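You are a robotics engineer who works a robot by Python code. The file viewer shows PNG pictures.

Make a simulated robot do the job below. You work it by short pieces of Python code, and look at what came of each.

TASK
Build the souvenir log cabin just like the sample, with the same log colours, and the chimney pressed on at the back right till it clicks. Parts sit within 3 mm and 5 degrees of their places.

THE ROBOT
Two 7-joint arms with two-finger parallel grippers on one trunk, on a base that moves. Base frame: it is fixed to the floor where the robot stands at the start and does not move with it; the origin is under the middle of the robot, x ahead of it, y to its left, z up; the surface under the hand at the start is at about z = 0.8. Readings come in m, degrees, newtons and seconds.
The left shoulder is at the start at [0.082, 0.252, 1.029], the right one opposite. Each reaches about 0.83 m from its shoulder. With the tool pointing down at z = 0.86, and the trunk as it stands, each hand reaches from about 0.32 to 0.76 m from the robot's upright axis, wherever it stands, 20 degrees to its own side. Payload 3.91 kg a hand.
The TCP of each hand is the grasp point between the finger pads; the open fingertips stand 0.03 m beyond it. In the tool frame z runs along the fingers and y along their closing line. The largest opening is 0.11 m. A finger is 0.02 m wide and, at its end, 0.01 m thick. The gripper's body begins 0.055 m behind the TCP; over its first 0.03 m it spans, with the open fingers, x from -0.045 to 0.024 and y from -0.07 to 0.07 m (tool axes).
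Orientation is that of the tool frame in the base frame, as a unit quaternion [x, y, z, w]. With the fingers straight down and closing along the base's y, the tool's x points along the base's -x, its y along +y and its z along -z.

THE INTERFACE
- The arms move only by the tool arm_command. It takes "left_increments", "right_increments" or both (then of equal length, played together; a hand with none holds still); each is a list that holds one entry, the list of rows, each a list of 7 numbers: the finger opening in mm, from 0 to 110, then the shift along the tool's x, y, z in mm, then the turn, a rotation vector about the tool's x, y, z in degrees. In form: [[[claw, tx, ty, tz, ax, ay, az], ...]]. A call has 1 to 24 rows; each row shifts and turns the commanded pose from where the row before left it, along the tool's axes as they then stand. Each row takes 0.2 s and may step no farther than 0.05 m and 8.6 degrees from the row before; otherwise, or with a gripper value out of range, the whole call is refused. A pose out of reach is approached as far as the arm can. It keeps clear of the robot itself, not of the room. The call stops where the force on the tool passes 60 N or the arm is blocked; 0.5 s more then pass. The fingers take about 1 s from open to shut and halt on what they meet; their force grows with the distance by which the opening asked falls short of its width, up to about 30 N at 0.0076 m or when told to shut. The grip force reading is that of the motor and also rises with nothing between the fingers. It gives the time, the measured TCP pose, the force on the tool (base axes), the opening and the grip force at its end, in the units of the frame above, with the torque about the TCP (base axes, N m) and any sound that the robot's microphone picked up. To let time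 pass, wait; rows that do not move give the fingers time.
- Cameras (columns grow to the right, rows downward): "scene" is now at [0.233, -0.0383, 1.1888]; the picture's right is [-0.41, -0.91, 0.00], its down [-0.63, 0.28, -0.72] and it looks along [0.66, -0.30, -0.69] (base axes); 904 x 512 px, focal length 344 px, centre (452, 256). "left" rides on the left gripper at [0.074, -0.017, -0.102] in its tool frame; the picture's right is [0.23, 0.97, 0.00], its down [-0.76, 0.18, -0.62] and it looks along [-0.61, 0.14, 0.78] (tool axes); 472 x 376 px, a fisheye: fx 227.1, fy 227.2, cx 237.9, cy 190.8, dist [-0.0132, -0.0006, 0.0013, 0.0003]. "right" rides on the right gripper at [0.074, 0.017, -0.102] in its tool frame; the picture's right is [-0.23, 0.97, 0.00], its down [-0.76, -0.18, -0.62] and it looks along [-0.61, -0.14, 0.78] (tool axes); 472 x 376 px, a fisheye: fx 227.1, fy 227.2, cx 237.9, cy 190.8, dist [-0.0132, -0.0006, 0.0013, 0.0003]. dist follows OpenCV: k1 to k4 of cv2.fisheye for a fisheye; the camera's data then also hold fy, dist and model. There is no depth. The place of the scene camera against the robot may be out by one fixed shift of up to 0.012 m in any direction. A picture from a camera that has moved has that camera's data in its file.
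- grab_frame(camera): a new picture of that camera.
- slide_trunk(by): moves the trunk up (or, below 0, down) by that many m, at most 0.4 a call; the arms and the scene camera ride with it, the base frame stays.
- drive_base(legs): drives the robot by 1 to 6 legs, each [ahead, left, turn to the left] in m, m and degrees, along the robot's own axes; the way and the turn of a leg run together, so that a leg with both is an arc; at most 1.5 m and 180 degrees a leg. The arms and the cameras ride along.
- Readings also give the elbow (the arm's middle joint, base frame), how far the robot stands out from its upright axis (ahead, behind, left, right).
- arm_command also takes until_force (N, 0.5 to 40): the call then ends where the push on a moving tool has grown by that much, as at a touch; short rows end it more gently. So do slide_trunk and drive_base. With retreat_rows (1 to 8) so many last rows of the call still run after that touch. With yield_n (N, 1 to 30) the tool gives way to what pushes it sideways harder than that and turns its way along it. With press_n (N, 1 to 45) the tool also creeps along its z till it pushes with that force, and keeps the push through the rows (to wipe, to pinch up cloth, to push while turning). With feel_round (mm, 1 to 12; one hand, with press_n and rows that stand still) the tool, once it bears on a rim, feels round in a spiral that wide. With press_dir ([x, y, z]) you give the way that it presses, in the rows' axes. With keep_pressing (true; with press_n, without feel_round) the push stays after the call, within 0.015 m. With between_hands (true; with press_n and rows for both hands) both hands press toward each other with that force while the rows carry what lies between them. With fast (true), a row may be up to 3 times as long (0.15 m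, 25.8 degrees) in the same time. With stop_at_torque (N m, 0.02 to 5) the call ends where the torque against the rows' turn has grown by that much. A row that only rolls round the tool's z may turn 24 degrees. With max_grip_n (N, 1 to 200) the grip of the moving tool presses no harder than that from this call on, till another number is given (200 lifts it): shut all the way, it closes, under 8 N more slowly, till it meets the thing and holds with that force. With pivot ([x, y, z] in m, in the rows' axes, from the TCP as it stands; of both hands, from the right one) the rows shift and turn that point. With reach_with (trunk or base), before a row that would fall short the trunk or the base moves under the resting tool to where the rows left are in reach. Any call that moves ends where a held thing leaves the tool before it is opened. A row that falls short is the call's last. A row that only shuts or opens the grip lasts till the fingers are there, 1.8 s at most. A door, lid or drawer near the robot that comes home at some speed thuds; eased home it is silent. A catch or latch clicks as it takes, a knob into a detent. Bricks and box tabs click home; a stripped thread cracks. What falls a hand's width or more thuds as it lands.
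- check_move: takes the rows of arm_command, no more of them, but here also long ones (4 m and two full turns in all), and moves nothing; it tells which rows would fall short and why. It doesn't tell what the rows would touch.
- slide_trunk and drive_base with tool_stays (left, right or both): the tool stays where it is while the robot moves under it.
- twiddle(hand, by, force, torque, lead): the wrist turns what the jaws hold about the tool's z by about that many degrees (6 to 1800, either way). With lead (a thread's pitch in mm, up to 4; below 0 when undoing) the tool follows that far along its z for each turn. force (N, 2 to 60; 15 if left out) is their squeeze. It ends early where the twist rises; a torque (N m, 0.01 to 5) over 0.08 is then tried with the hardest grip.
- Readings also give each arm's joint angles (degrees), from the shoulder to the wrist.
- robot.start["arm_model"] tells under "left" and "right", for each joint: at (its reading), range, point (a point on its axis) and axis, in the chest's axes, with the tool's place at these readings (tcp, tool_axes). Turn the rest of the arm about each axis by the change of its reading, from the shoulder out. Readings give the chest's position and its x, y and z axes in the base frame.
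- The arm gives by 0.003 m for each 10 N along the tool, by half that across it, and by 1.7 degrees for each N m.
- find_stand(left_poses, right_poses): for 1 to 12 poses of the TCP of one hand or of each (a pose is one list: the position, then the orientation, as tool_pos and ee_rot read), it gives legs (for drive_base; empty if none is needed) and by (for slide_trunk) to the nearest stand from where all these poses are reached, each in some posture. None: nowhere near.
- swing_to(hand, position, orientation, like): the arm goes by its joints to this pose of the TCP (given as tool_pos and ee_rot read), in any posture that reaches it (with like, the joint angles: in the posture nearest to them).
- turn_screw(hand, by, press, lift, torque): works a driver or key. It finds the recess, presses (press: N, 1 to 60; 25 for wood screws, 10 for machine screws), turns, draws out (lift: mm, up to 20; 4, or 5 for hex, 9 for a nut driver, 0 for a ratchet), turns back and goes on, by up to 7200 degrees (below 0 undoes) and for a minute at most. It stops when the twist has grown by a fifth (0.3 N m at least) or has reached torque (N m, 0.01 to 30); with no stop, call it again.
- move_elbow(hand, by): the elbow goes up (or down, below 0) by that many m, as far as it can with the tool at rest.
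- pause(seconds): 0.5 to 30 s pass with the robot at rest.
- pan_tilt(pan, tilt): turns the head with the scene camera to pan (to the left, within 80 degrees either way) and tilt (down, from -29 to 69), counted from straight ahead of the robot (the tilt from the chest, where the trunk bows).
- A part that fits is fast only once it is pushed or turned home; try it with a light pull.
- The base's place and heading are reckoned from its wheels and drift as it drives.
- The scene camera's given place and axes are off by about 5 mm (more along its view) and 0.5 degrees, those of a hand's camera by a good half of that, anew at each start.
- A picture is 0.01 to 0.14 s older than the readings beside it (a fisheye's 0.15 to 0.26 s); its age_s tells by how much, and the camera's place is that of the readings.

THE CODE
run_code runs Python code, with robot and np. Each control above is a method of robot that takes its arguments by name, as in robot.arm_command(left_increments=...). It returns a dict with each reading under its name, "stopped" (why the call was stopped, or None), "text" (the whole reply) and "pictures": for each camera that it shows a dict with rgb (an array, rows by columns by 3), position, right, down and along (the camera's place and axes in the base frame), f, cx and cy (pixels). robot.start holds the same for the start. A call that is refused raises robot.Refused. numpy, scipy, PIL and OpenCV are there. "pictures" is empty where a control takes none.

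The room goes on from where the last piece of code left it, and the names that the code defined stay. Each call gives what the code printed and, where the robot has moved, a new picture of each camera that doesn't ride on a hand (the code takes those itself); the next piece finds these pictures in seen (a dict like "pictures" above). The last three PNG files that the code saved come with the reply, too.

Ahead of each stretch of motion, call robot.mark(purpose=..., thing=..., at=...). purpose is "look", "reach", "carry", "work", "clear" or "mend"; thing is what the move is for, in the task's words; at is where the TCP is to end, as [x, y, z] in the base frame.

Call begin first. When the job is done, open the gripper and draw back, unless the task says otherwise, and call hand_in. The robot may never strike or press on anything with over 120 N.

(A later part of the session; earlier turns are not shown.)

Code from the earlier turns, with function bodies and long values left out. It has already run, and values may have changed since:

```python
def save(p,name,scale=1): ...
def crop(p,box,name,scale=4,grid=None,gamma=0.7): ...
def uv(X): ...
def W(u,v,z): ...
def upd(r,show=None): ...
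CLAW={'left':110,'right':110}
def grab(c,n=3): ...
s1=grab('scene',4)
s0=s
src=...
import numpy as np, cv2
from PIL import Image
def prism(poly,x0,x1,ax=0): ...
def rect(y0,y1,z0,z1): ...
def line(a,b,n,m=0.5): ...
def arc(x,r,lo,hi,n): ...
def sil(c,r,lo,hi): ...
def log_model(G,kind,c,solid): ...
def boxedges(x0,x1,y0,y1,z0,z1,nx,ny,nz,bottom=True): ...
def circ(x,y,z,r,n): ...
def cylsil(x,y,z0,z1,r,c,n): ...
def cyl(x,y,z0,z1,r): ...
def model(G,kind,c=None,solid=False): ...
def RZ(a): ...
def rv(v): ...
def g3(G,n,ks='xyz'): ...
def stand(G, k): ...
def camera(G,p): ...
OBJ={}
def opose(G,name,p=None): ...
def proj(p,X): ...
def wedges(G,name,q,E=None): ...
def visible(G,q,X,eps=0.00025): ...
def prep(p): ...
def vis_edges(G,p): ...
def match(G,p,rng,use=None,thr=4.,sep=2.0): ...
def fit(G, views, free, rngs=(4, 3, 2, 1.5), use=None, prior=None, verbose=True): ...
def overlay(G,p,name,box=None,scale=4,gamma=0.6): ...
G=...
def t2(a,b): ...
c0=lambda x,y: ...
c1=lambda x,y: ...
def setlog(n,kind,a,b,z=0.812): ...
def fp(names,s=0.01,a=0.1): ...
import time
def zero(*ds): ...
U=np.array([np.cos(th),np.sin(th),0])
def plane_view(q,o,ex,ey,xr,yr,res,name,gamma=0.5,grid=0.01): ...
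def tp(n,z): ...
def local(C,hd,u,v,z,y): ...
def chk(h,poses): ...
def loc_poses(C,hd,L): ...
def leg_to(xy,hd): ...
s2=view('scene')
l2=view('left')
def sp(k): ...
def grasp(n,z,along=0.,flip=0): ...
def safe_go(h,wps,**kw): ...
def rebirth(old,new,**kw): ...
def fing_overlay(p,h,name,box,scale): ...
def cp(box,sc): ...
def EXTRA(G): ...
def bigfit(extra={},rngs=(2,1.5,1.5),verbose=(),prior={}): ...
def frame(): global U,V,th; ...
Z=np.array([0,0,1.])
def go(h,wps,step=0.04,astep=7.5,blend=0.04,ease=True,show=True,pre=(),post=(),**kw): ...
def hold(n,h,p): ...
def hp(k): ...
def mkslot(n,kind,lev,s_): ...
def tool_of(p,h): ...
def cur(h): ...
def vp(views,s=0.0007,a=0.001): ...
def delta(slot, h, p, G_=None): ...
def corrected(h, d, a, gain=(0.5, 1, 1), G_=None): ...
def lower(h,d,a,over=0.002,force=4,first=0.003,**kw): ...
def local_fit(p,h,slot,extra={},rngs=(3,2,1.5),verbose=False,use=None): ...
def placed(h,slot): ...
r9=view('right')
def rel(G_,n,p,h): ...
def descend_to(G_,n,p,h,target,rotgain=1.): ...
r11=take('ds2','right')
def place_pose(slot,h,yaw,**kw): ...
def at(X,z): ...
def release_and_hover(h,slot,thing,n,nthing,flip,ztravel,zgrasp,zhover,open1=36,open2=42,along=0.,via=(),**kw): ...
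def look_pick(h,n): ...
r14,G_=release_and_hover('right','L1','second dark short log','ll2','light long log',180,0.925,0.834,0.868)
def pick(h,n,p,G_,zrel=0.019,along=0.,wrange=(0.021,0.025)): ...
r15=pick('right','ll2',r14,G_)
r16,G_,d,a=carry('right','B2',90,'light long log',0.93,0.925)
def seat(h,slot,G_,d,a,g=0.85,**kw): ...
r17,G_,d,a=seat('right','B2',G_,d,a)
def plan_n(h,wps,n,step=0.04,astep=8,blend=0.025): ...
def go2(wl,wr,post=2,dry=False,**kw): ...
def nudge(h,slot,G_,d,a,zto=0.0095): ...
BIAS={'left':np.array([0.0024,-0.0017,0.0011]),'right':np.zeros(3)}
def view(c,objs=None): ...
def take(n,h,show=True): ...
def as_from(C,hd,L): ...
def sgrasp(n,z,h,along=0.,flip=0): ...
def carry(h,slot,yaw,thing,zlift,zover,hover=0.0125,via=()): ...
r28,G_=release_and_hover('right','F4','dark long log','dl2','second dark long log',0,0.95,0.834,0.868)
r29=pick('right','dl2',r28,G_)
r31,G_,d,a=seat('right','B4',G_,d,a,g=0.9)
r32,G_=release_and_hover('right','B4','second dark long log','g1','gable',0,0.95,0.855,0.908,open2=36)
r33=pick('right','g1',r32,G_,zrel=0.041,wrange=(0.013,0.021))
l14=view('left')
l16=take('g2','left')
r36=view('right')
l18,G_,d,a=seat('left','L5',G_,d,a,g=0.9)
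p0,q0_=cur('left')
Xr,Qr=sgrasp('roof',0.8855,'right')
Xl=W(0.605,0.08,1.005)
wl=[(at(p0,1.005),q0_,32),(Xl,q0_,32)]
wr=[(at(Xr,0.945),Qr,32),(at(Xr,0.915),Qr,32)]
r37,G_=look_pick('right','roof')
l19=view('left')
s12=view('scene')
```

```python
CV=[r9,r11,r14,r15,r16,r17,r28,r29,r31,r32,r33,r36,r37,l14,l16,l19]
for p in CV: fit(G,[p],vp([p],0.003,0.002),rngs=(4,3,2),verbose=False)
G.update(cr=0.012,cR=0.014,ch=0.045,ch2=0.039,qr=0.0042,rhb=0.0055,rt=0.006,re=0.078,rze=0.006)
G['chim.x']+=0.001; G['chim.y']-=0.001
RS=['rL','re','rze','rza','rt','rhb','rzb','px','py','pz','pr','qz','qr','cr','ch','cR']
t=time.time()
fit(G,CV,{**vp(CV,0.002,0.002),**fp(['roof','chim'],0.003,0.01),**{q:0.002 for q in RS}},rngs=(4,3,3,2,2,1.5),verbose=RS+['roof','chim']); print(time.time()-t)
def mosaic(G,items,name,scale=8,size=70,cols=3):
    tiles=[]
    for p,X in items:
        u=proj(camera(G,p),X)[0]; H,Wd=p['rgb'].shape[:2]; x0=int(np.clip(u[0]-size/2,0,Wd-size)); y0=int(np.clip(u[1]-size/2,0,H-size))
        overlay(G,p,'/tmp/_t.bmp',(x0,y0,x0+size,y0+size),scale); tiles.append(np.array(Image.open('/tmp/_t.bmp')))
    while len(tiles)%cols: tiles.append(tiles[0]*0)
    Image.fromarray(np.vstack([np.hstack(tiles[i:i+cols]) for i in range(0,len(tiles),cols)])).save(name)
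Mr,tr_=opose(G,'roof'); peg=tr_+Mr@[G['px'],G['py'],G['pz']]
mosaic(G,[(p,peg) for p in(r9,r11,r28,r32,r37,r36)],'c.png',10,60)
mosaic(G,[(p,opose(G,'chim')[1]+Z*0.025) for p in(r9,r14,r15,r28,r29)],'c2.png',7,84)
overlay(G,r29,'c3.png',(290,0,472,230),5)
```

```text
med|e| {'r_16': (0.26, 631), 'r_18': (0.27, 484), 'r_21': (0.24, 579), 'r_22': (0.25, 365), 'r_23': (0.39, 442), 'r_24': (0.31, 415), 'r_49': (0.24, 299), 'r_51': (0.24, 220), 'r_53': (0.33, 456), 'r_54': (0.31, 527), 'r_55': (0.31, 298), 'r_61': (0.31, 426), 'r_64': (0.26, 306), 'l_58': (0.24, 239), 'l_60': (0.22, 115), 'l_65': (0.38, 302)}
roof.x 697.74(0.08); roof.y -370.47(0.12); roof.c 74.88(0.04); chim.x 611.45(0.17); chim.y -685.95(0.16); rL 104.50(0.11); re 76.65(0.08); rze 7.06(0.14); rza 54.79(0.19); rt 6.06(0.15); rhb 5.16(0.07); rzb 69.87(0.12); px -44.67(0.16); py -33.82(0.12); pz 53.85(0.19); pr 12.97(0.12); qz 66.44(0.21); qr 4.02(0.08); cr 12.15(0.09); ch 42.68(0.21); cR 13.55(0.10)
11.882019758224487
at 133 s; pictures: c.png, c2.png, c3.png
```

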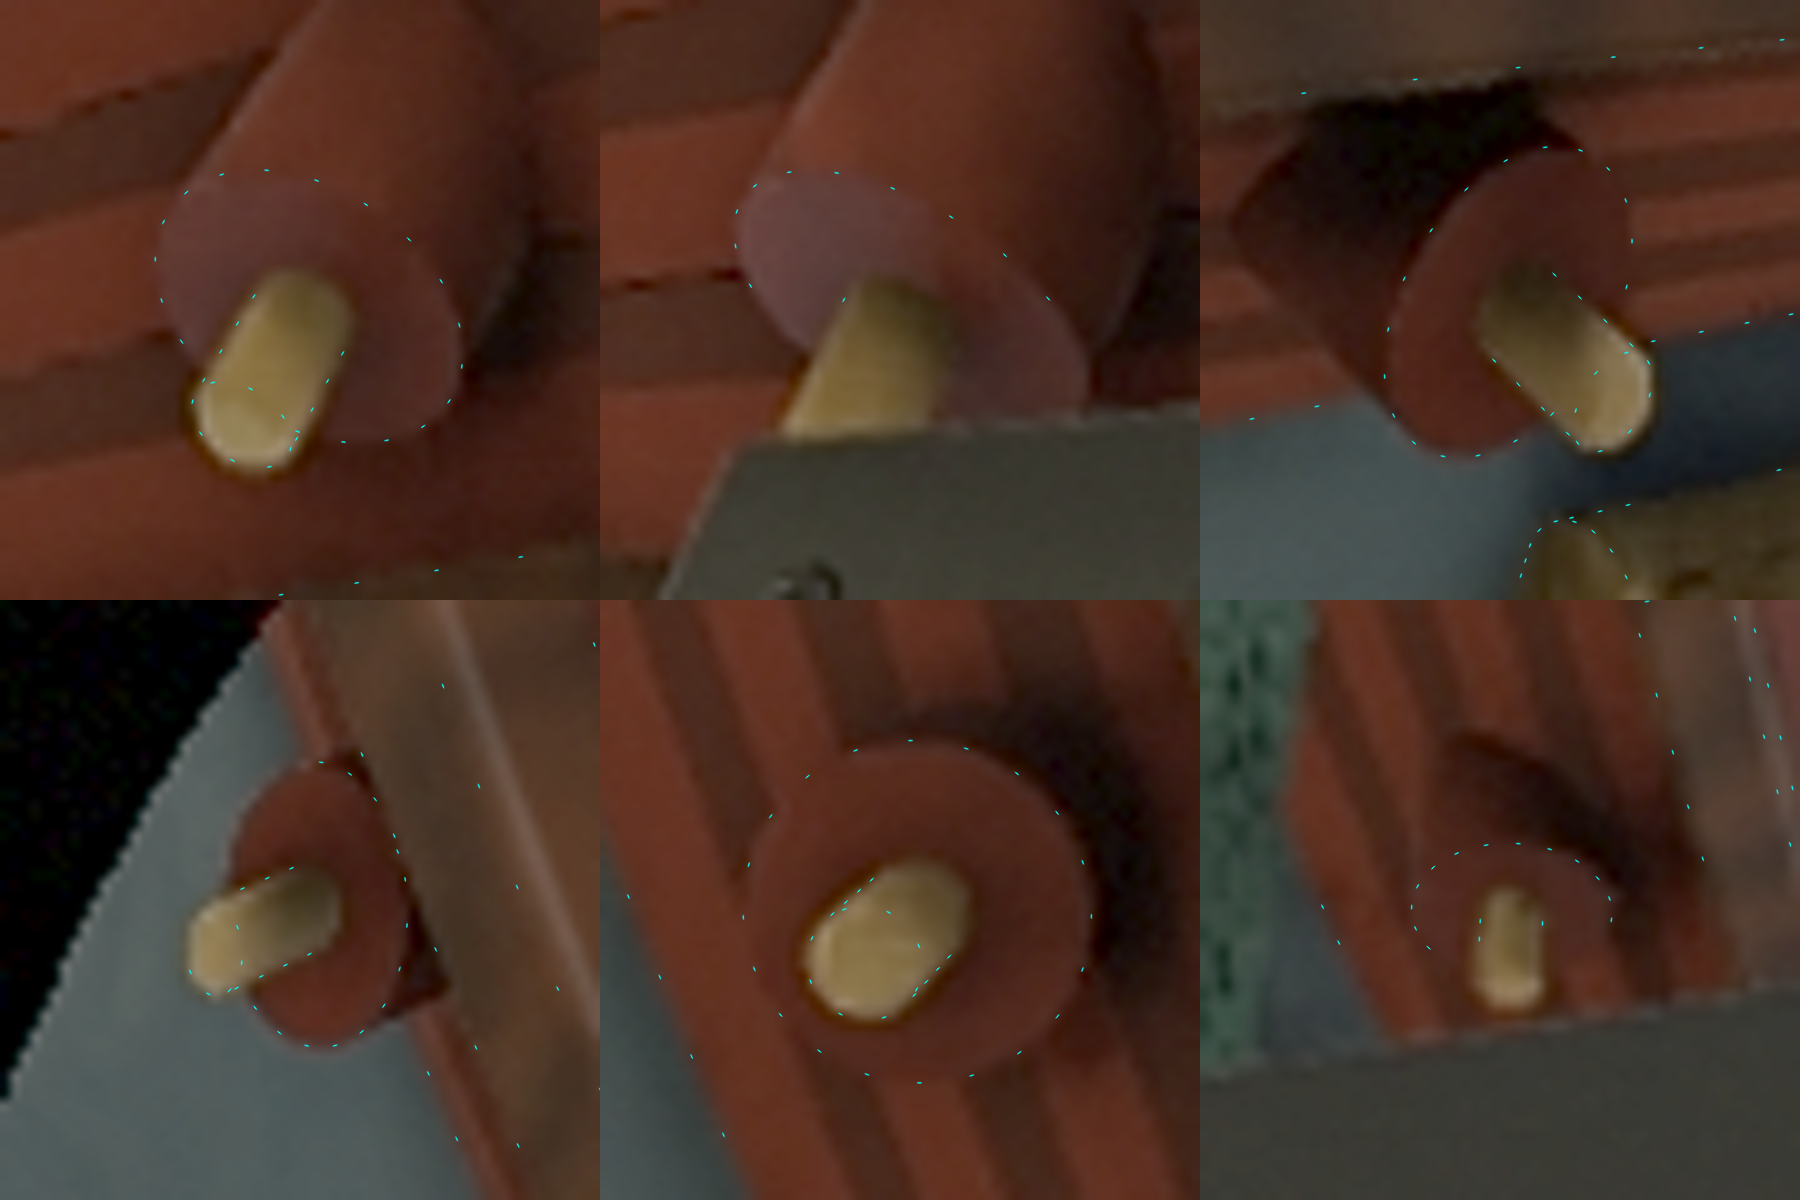

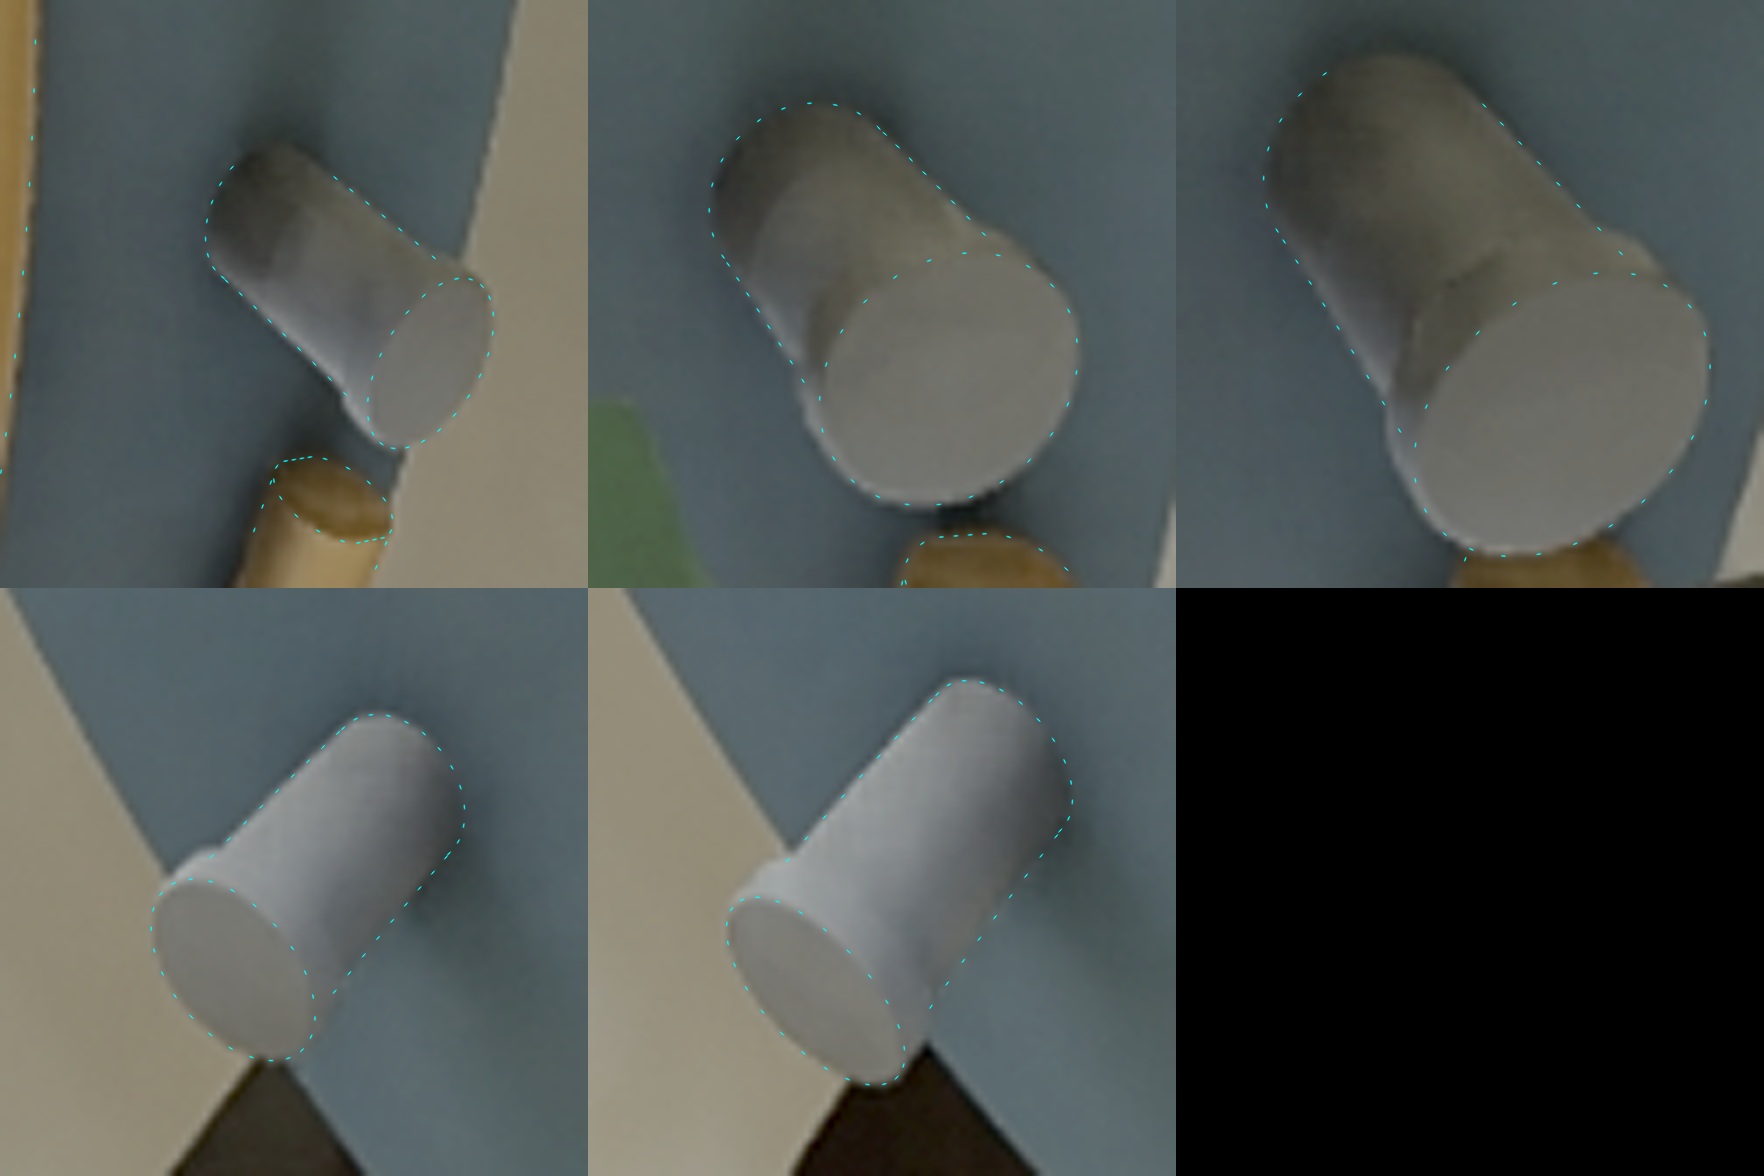

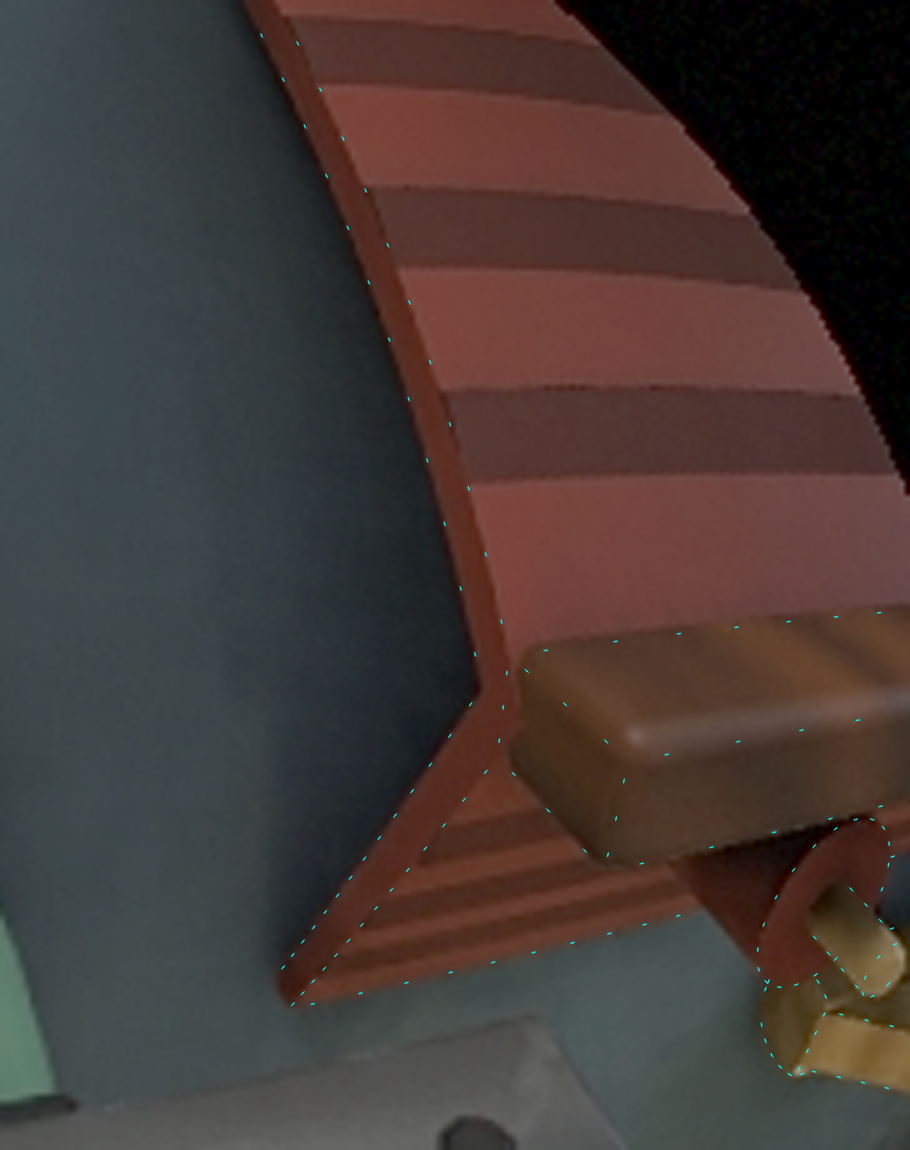

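```python
G['ch2']=G['ch']-0.006; G['rdz']=0.004
OBJ['CH']=dict(kind='chim',par='ROOF',at=lambda G:((G['px'],G['py'],G['pz']),0.))
OBJ['Sp']=dict(kind='plate',par='table'); SO=['Sp']
for n in ['sf','sb','R1','L1','F2','B2','R3','L3','F4','B4','R5','L5','ROOF','CH']:
    OBJ['S'+n]=dict(OBJ[n],par='SROOF' if n=='CH' else 'Sp'); SO.append('S'+n)
A=W(0.7462,0.2158,0);B=W(0.7716,0.463,0); ey=(B-A)/np.linalg.norm(B-A); ex=np.array([ey[1],-ey[0],0]); Cc=(A+B)/2+ex*0.098
G.update({'Sp.x':Cc[0],'Sp.y':Cc[1],'Sp.z':0.9845-G['zt']-G['pt'],'Sp.c':np.arctan2(ex[1],ex[0])})
SV=[]
for p in (s0,s1,s2,l2):
    q={k_:v for k_,v in p.items() if k_ not in('img','mask')}; q['objs']=SO
    if p is s0: q['block']=[[(95,0),(460,0),(420,30),(135,58),(150,58),(153,70),(115,92),(68,18),(98,8)]]
    SV.append(q)
fit(G,SV,{**fp(['Sp']),'Sp.z':0.005},rngs=(5,4,3,2))
fit(G,SV,{**fp(['Sp']),'Sp.z':0.005,**{n+'.'+q:0.003 for n in('SROOF','SCH') for q in 'xyz'}},rngs=(3,2,1.5))
overlay(G,SV[1],'c.png',(145,85,345,235),7); overlay(G,SV[2],'c2.png',(0,180,190,390),6)
```

```text
med|e| {'s0': (0.31, 394), 's1': (0.28, 681), 's_1': (0.3, 457), 'l_3': (0.41, 241)}
Sp.x 913.28(0.20); Sp.y 97.60(0.08); Sp.c -20.03(0.05); Sp.z 159.54(0.11)
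med|e| {'s0': (0.27, 370), 's1': (0.26, 641), 's_1': (0.27, 428), 'l_3': (0.39, 236)}
Sp.x 913.32(0.22); Sp.y 97.59(0.09); Sp.c -20.02(0.06); Sp.z 159.46(0.13); SROOF.x 0.48(0.58); SROOF.y 0.40(0.42); SROOF.z -0.03(0.28); SCH.x -0.73(0.97); SCH.y 0.82(1.41); SCH.z 0.32(0.65)
at 133 s; pictures: c.png, c2.png
```

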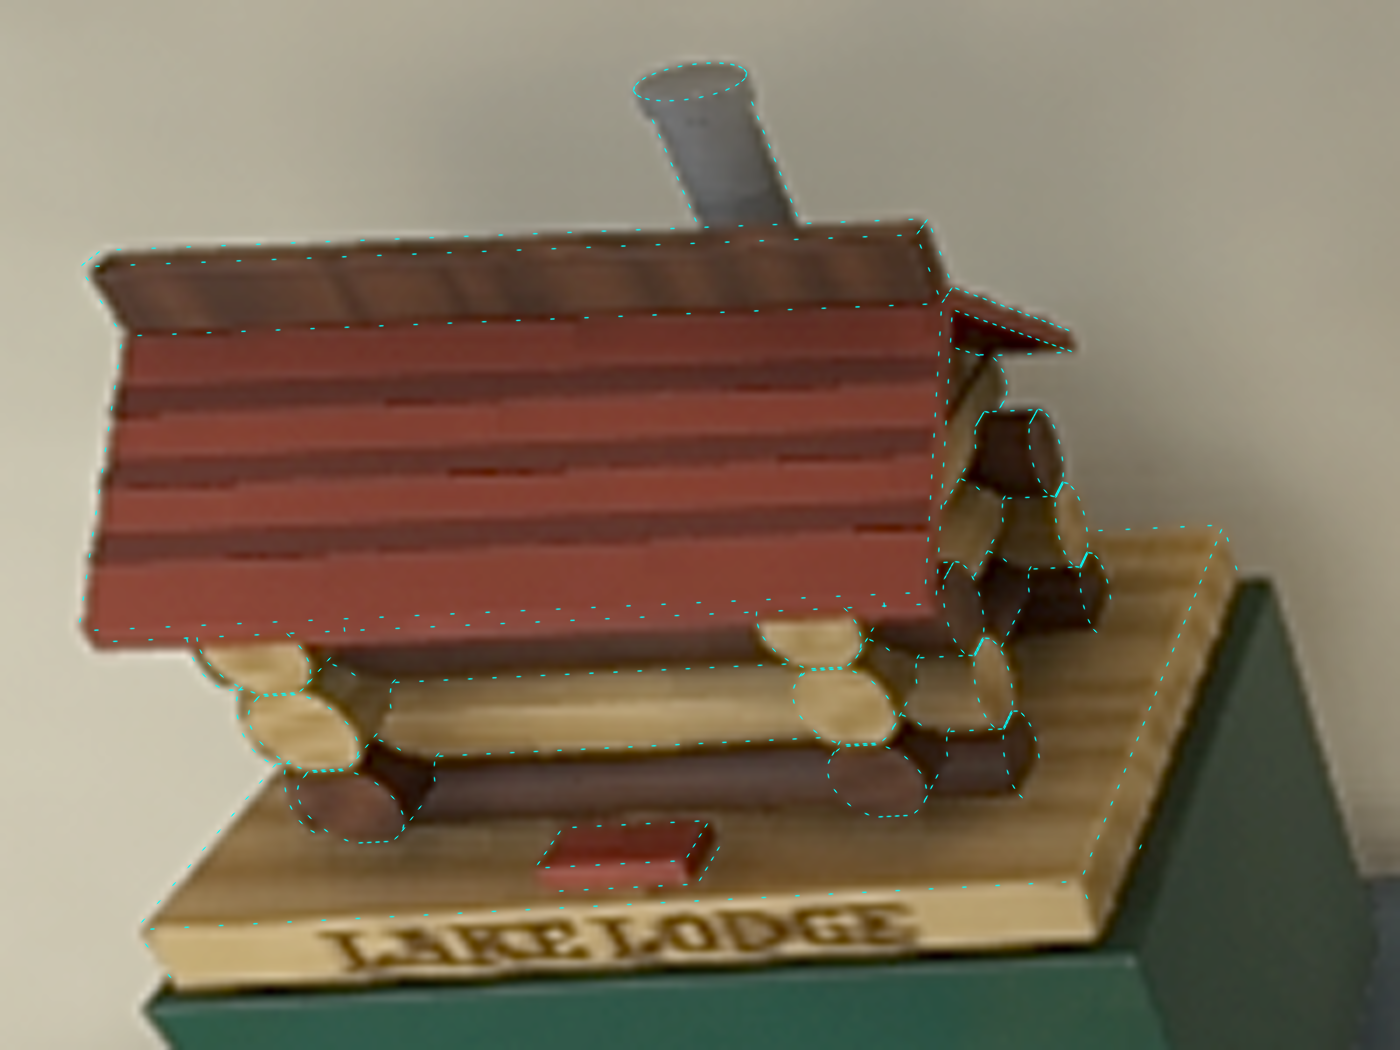

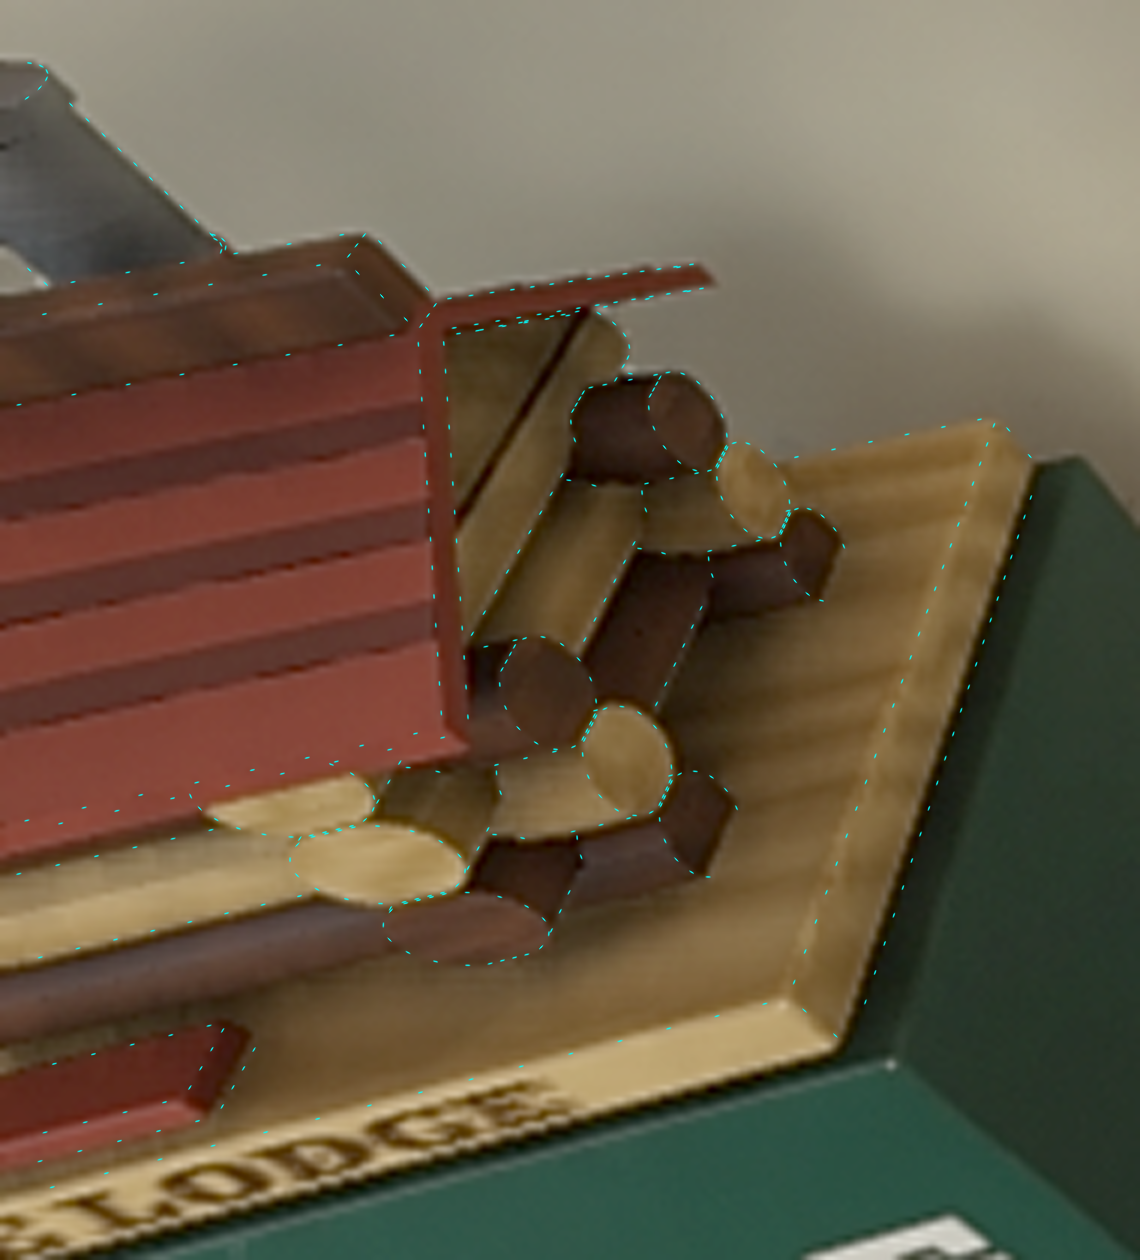

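```python
exec(src[src.index('def model('):src.index('def RZ(')].replace("lo=np.array([e,ze])-n*t","lo=np.array([e,ze-t/n[1]])").replace("return np.concatenate([circ(0,0,0,r,24),circ(0,0,h,R2,24)]","return np.concatenate([circ(0,0,0,r,40),circ(0,0,h,R2,40)]").replace("circ(px,py,pz,pr,20)","circ(px,py,pz,pr,32)"))
robot.mark(purpose='look',thing='cabin',at=cur('right')[0].tolist())
upd(robot.pan_tilt(pan=-10,tilt=64))
s13=view('scene')
r37,G_=look_pick('right','roof')
r38=pick('right','roof',r37,G_,zrel=0.0825,wrange=(0.007,0.013))
overlay(G,s13,'c2.png',None,2)
```

```text
med|e| {'r_68': (0.27, 322)}
r_68.x 0.43(0.54); r_68.y -1.07(0.58); r_68.z 0.21(0.32); r_68.a 0.01(0.09); r_68.b -0.05(0.08); r_68.c -0.01(0.10); roof.x 698.42(0.39); roof.y -371.00(0.54); roof.c 74.78(0.16)
TCP in roof [ -1.52   2.37 109.83] [-0.16 -0.08  0.12]
TCP in roof [ -1.52   2.37 109.83] [-0.16 -0.08  0.12]
3 rows: every row is in reach
extra: {'left_mean force': [-0.49, 0.29, 0.02], 'right_mean force': [-0.08, -0.51, 0.23], "right joints allow a turn about the tool's z of": [240.0, -120.0]}
right t 135.9 pos [0.6987, -0.3704, 0.8883] rpy [ 0.    0.   74.89] F [-0.6, -0.1, -1.0] M [-0.01, -0.06, -0.01] w 0.0133 gf 29.5 
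   q [92.2, 0.7, -86.1, 60.2, 73.8, -84.9, -45.9] elbow [0.4178, -0.4935, 1.1123]
   miss uvz mm [1.  0.3 0.1] rot [ 0.07 -0.23  0.17] chest [0.2414, -0.1251, 1.2114] [0.2233, -0.1117, -30.7]
Traceback (most recent call last):
  File "code67", line 7, in <module>
    r38=pick('right','roof',r37,G_,zrel=0.0825,wrange=(0.007,0.013))
  File "code37", line 6, in pick
    w=ST[h+'_gripper_width']; assert wrange[0]<w<wrange[1],w
                                     ^^^^^^^^^^^^^^^^^^^^^
AssertionError: 0.0133
at 136 s; pictures: scene, c2.png
```

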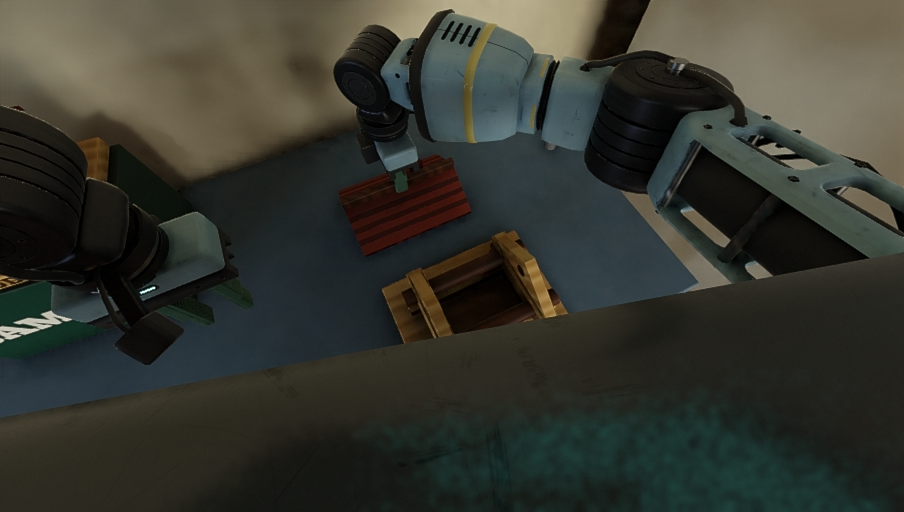

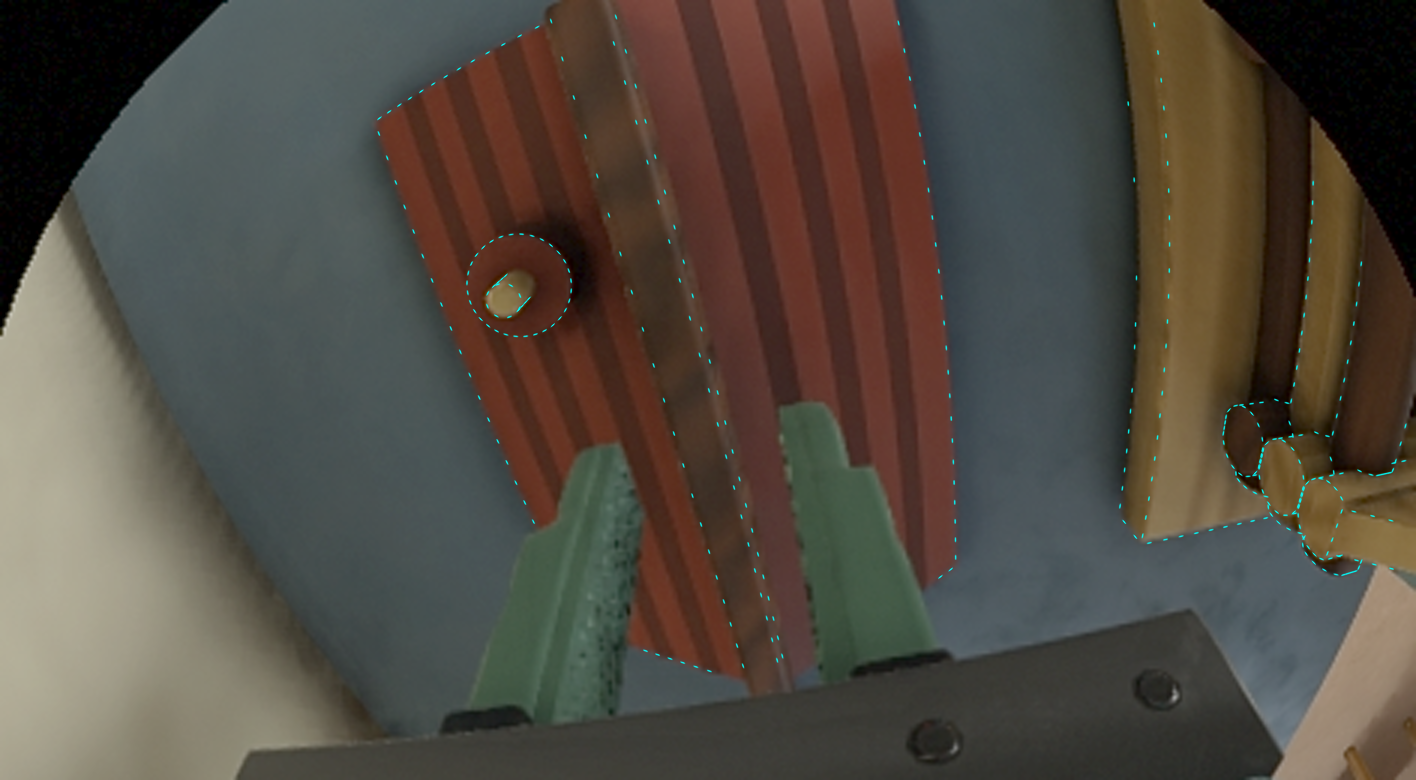

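```python
r38=take('roof','right'); overlay(G,r38,'c.png',None,4); crop(r38,(170,110,320,245),'c2.png',7,10,0.55)
print(s13['position'],s12['position'],uv(s13['position']),uv(s12['position']))
```

```text
TCP in roof [ 0.32 -1.3  83.74] [-0.18 -0.06  0.2 ]
expected in hand [ 1.2681  0.4989 82.3923] [ 0.1861  0.0455 -0.0001]
med|e| {'r_69': (0.23, 118)}
hroof.x 0.73(0.20); hroof.y 0.31(0.14); hroof.z 83.23(0.27); hroof.c 179.99(0.14); hroof.a 0.18(0.17); hroof.b 0.01(0.16)
[ 0.3385 -0.1969  1.3496] [ 0.3402 -0.2285  1.3783] [ 0.378  -0.1023  1.3496] [ 0.3878 -0.1324  1.3783]
at 136 s; pictures: c.png, c2.png
```

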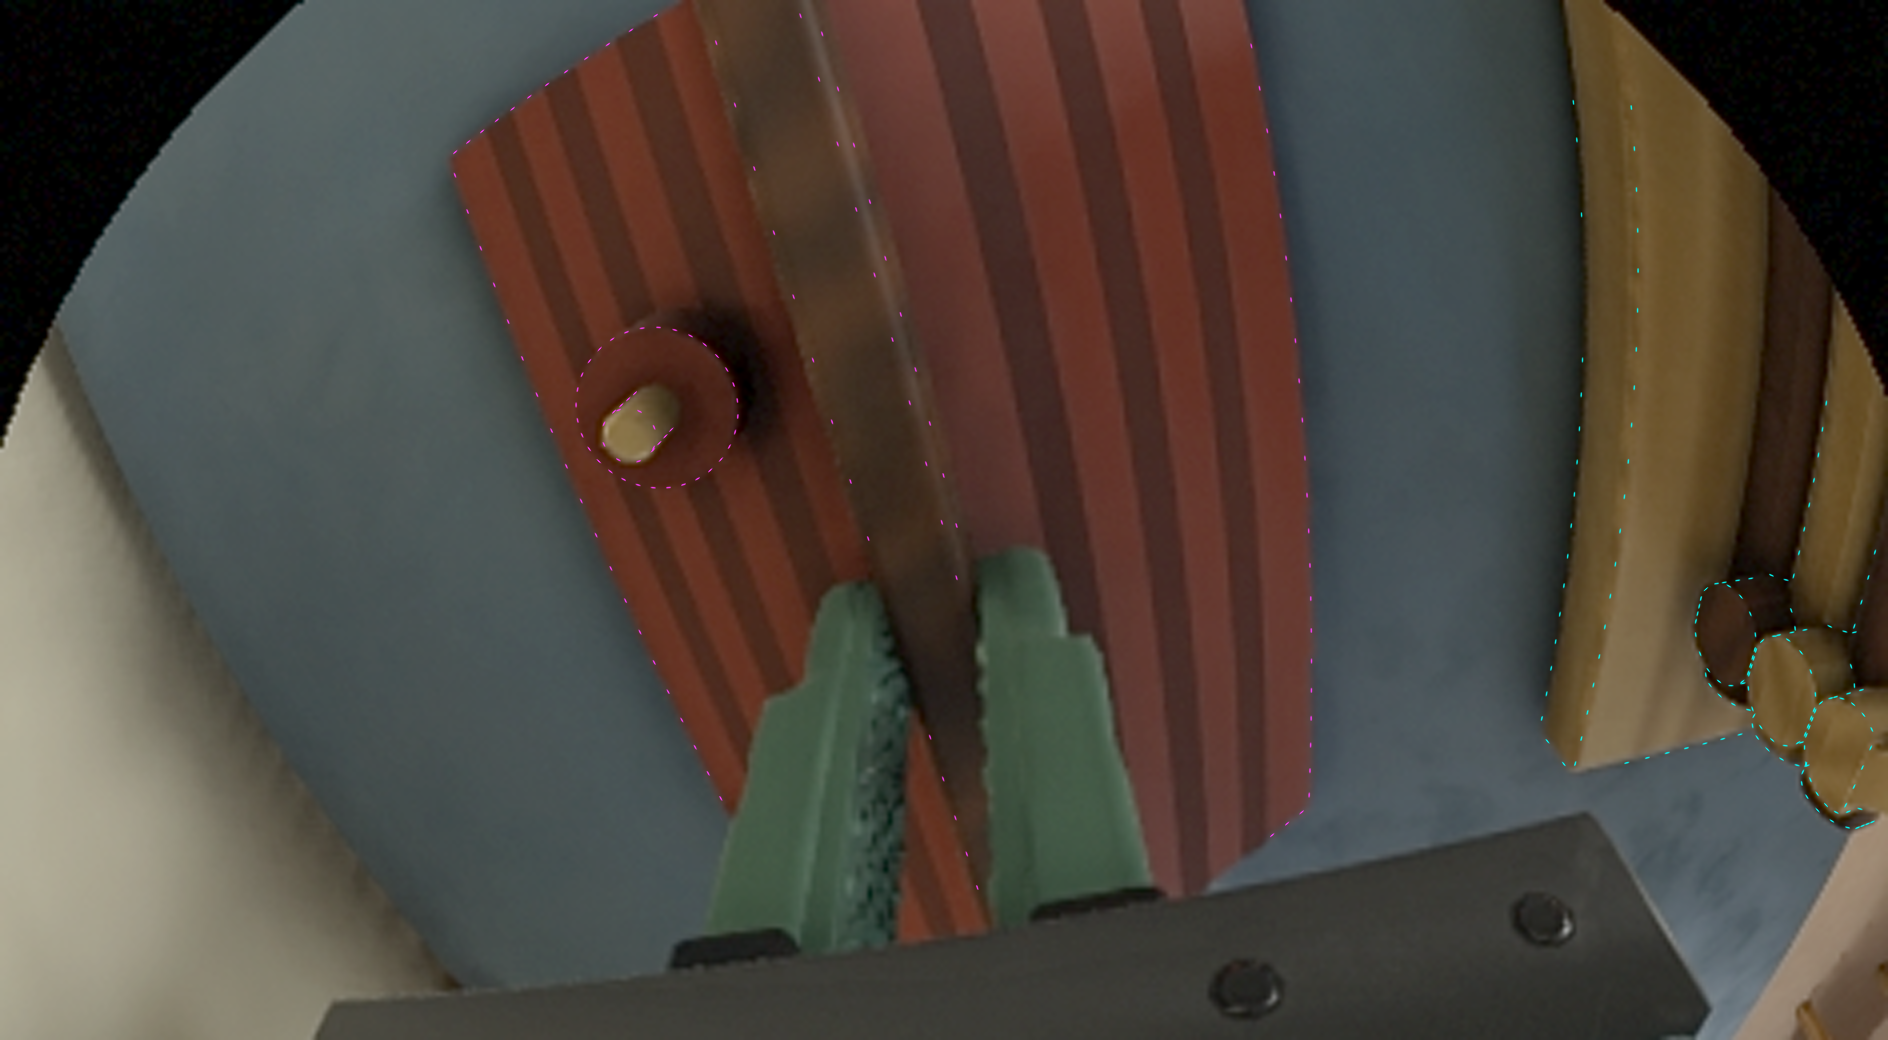

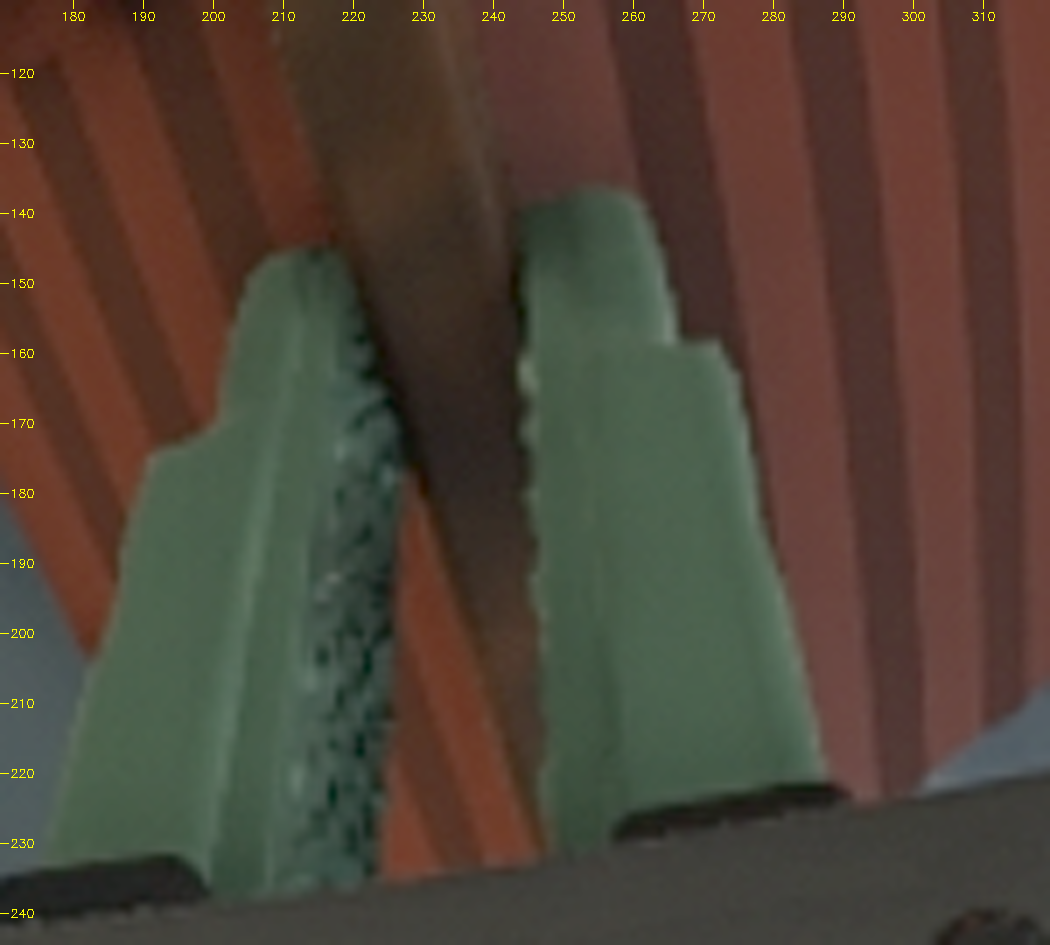

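```python
robot.mark(purpose='look',thing='cabin',at=cur('right')[0].tolist())
upd(robot.pan_tilt(pan=-10,tilt=48))
s14=view('scene'); save(s14,'c3.png')
X,Q=place_pose('ROOF','right',90); X=X-BIAS['right']; p0,q0_=cur('right'); print(uv(X),np.degrees((Q*q0_.inv()).as_rotvec()))
robot.mark(purpose='carry',thing='roof',at=X.tolist())
safe_go('right',[(at(p0,0.95),q0_,0),(at(X+U*0.16,1.05),Q,0),(at(X,1.05),Q,0),(X+Z*0.025,Q,0)],step=0.028,blend=0.025,post=[0,0,0])
r39=view('right'); s15=view('scene'); l20=view('left')
overlay(G,r39,'c.png',None,3); overlay(G,s15,'c2.png',(330,300,680,512),5); delta('ROOF','right',r39)
```

```text
[ 0.5173 -0.2008  0.9784] [ 0.0204  0.1892 -0.0126]
16 rows: every row is in reach
extra: {'left_mean force': [-0.03, -0.09, -0.15], 'right_mean force': [0.06, -0.3, -2.06], "right joints allow a turn about the tool's z of": [170.0, -170.0]}
right t 141.0 pos [0.4498, -0.3265, 1.0053] rpy [ 0.3   0.2  74.89] F [0.7, 0.3, -1.5] M [0.01, 0.01, 0.01] w 0.0132 gf 30.6 
   q [100.0, 25.8, -83.8, 130.9, 85.9, -97.1, -1.1] elbow [0.3355, -0.6105, 1.1631]
   miss uvz mm [-0.   1.7  0.4] rot [-0.23  0.39 -0.04] chest [0.2417, -0.1252, 1.211] [0.2233, -0.1117, -30.7]
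r_71 part-slot uvz mm [-0.61  1.36 25.41] rot uvz deg [-0.23  0.57 -0.04]
at 141 s; pictures: scene, c3.png, c.png, c2.png
```

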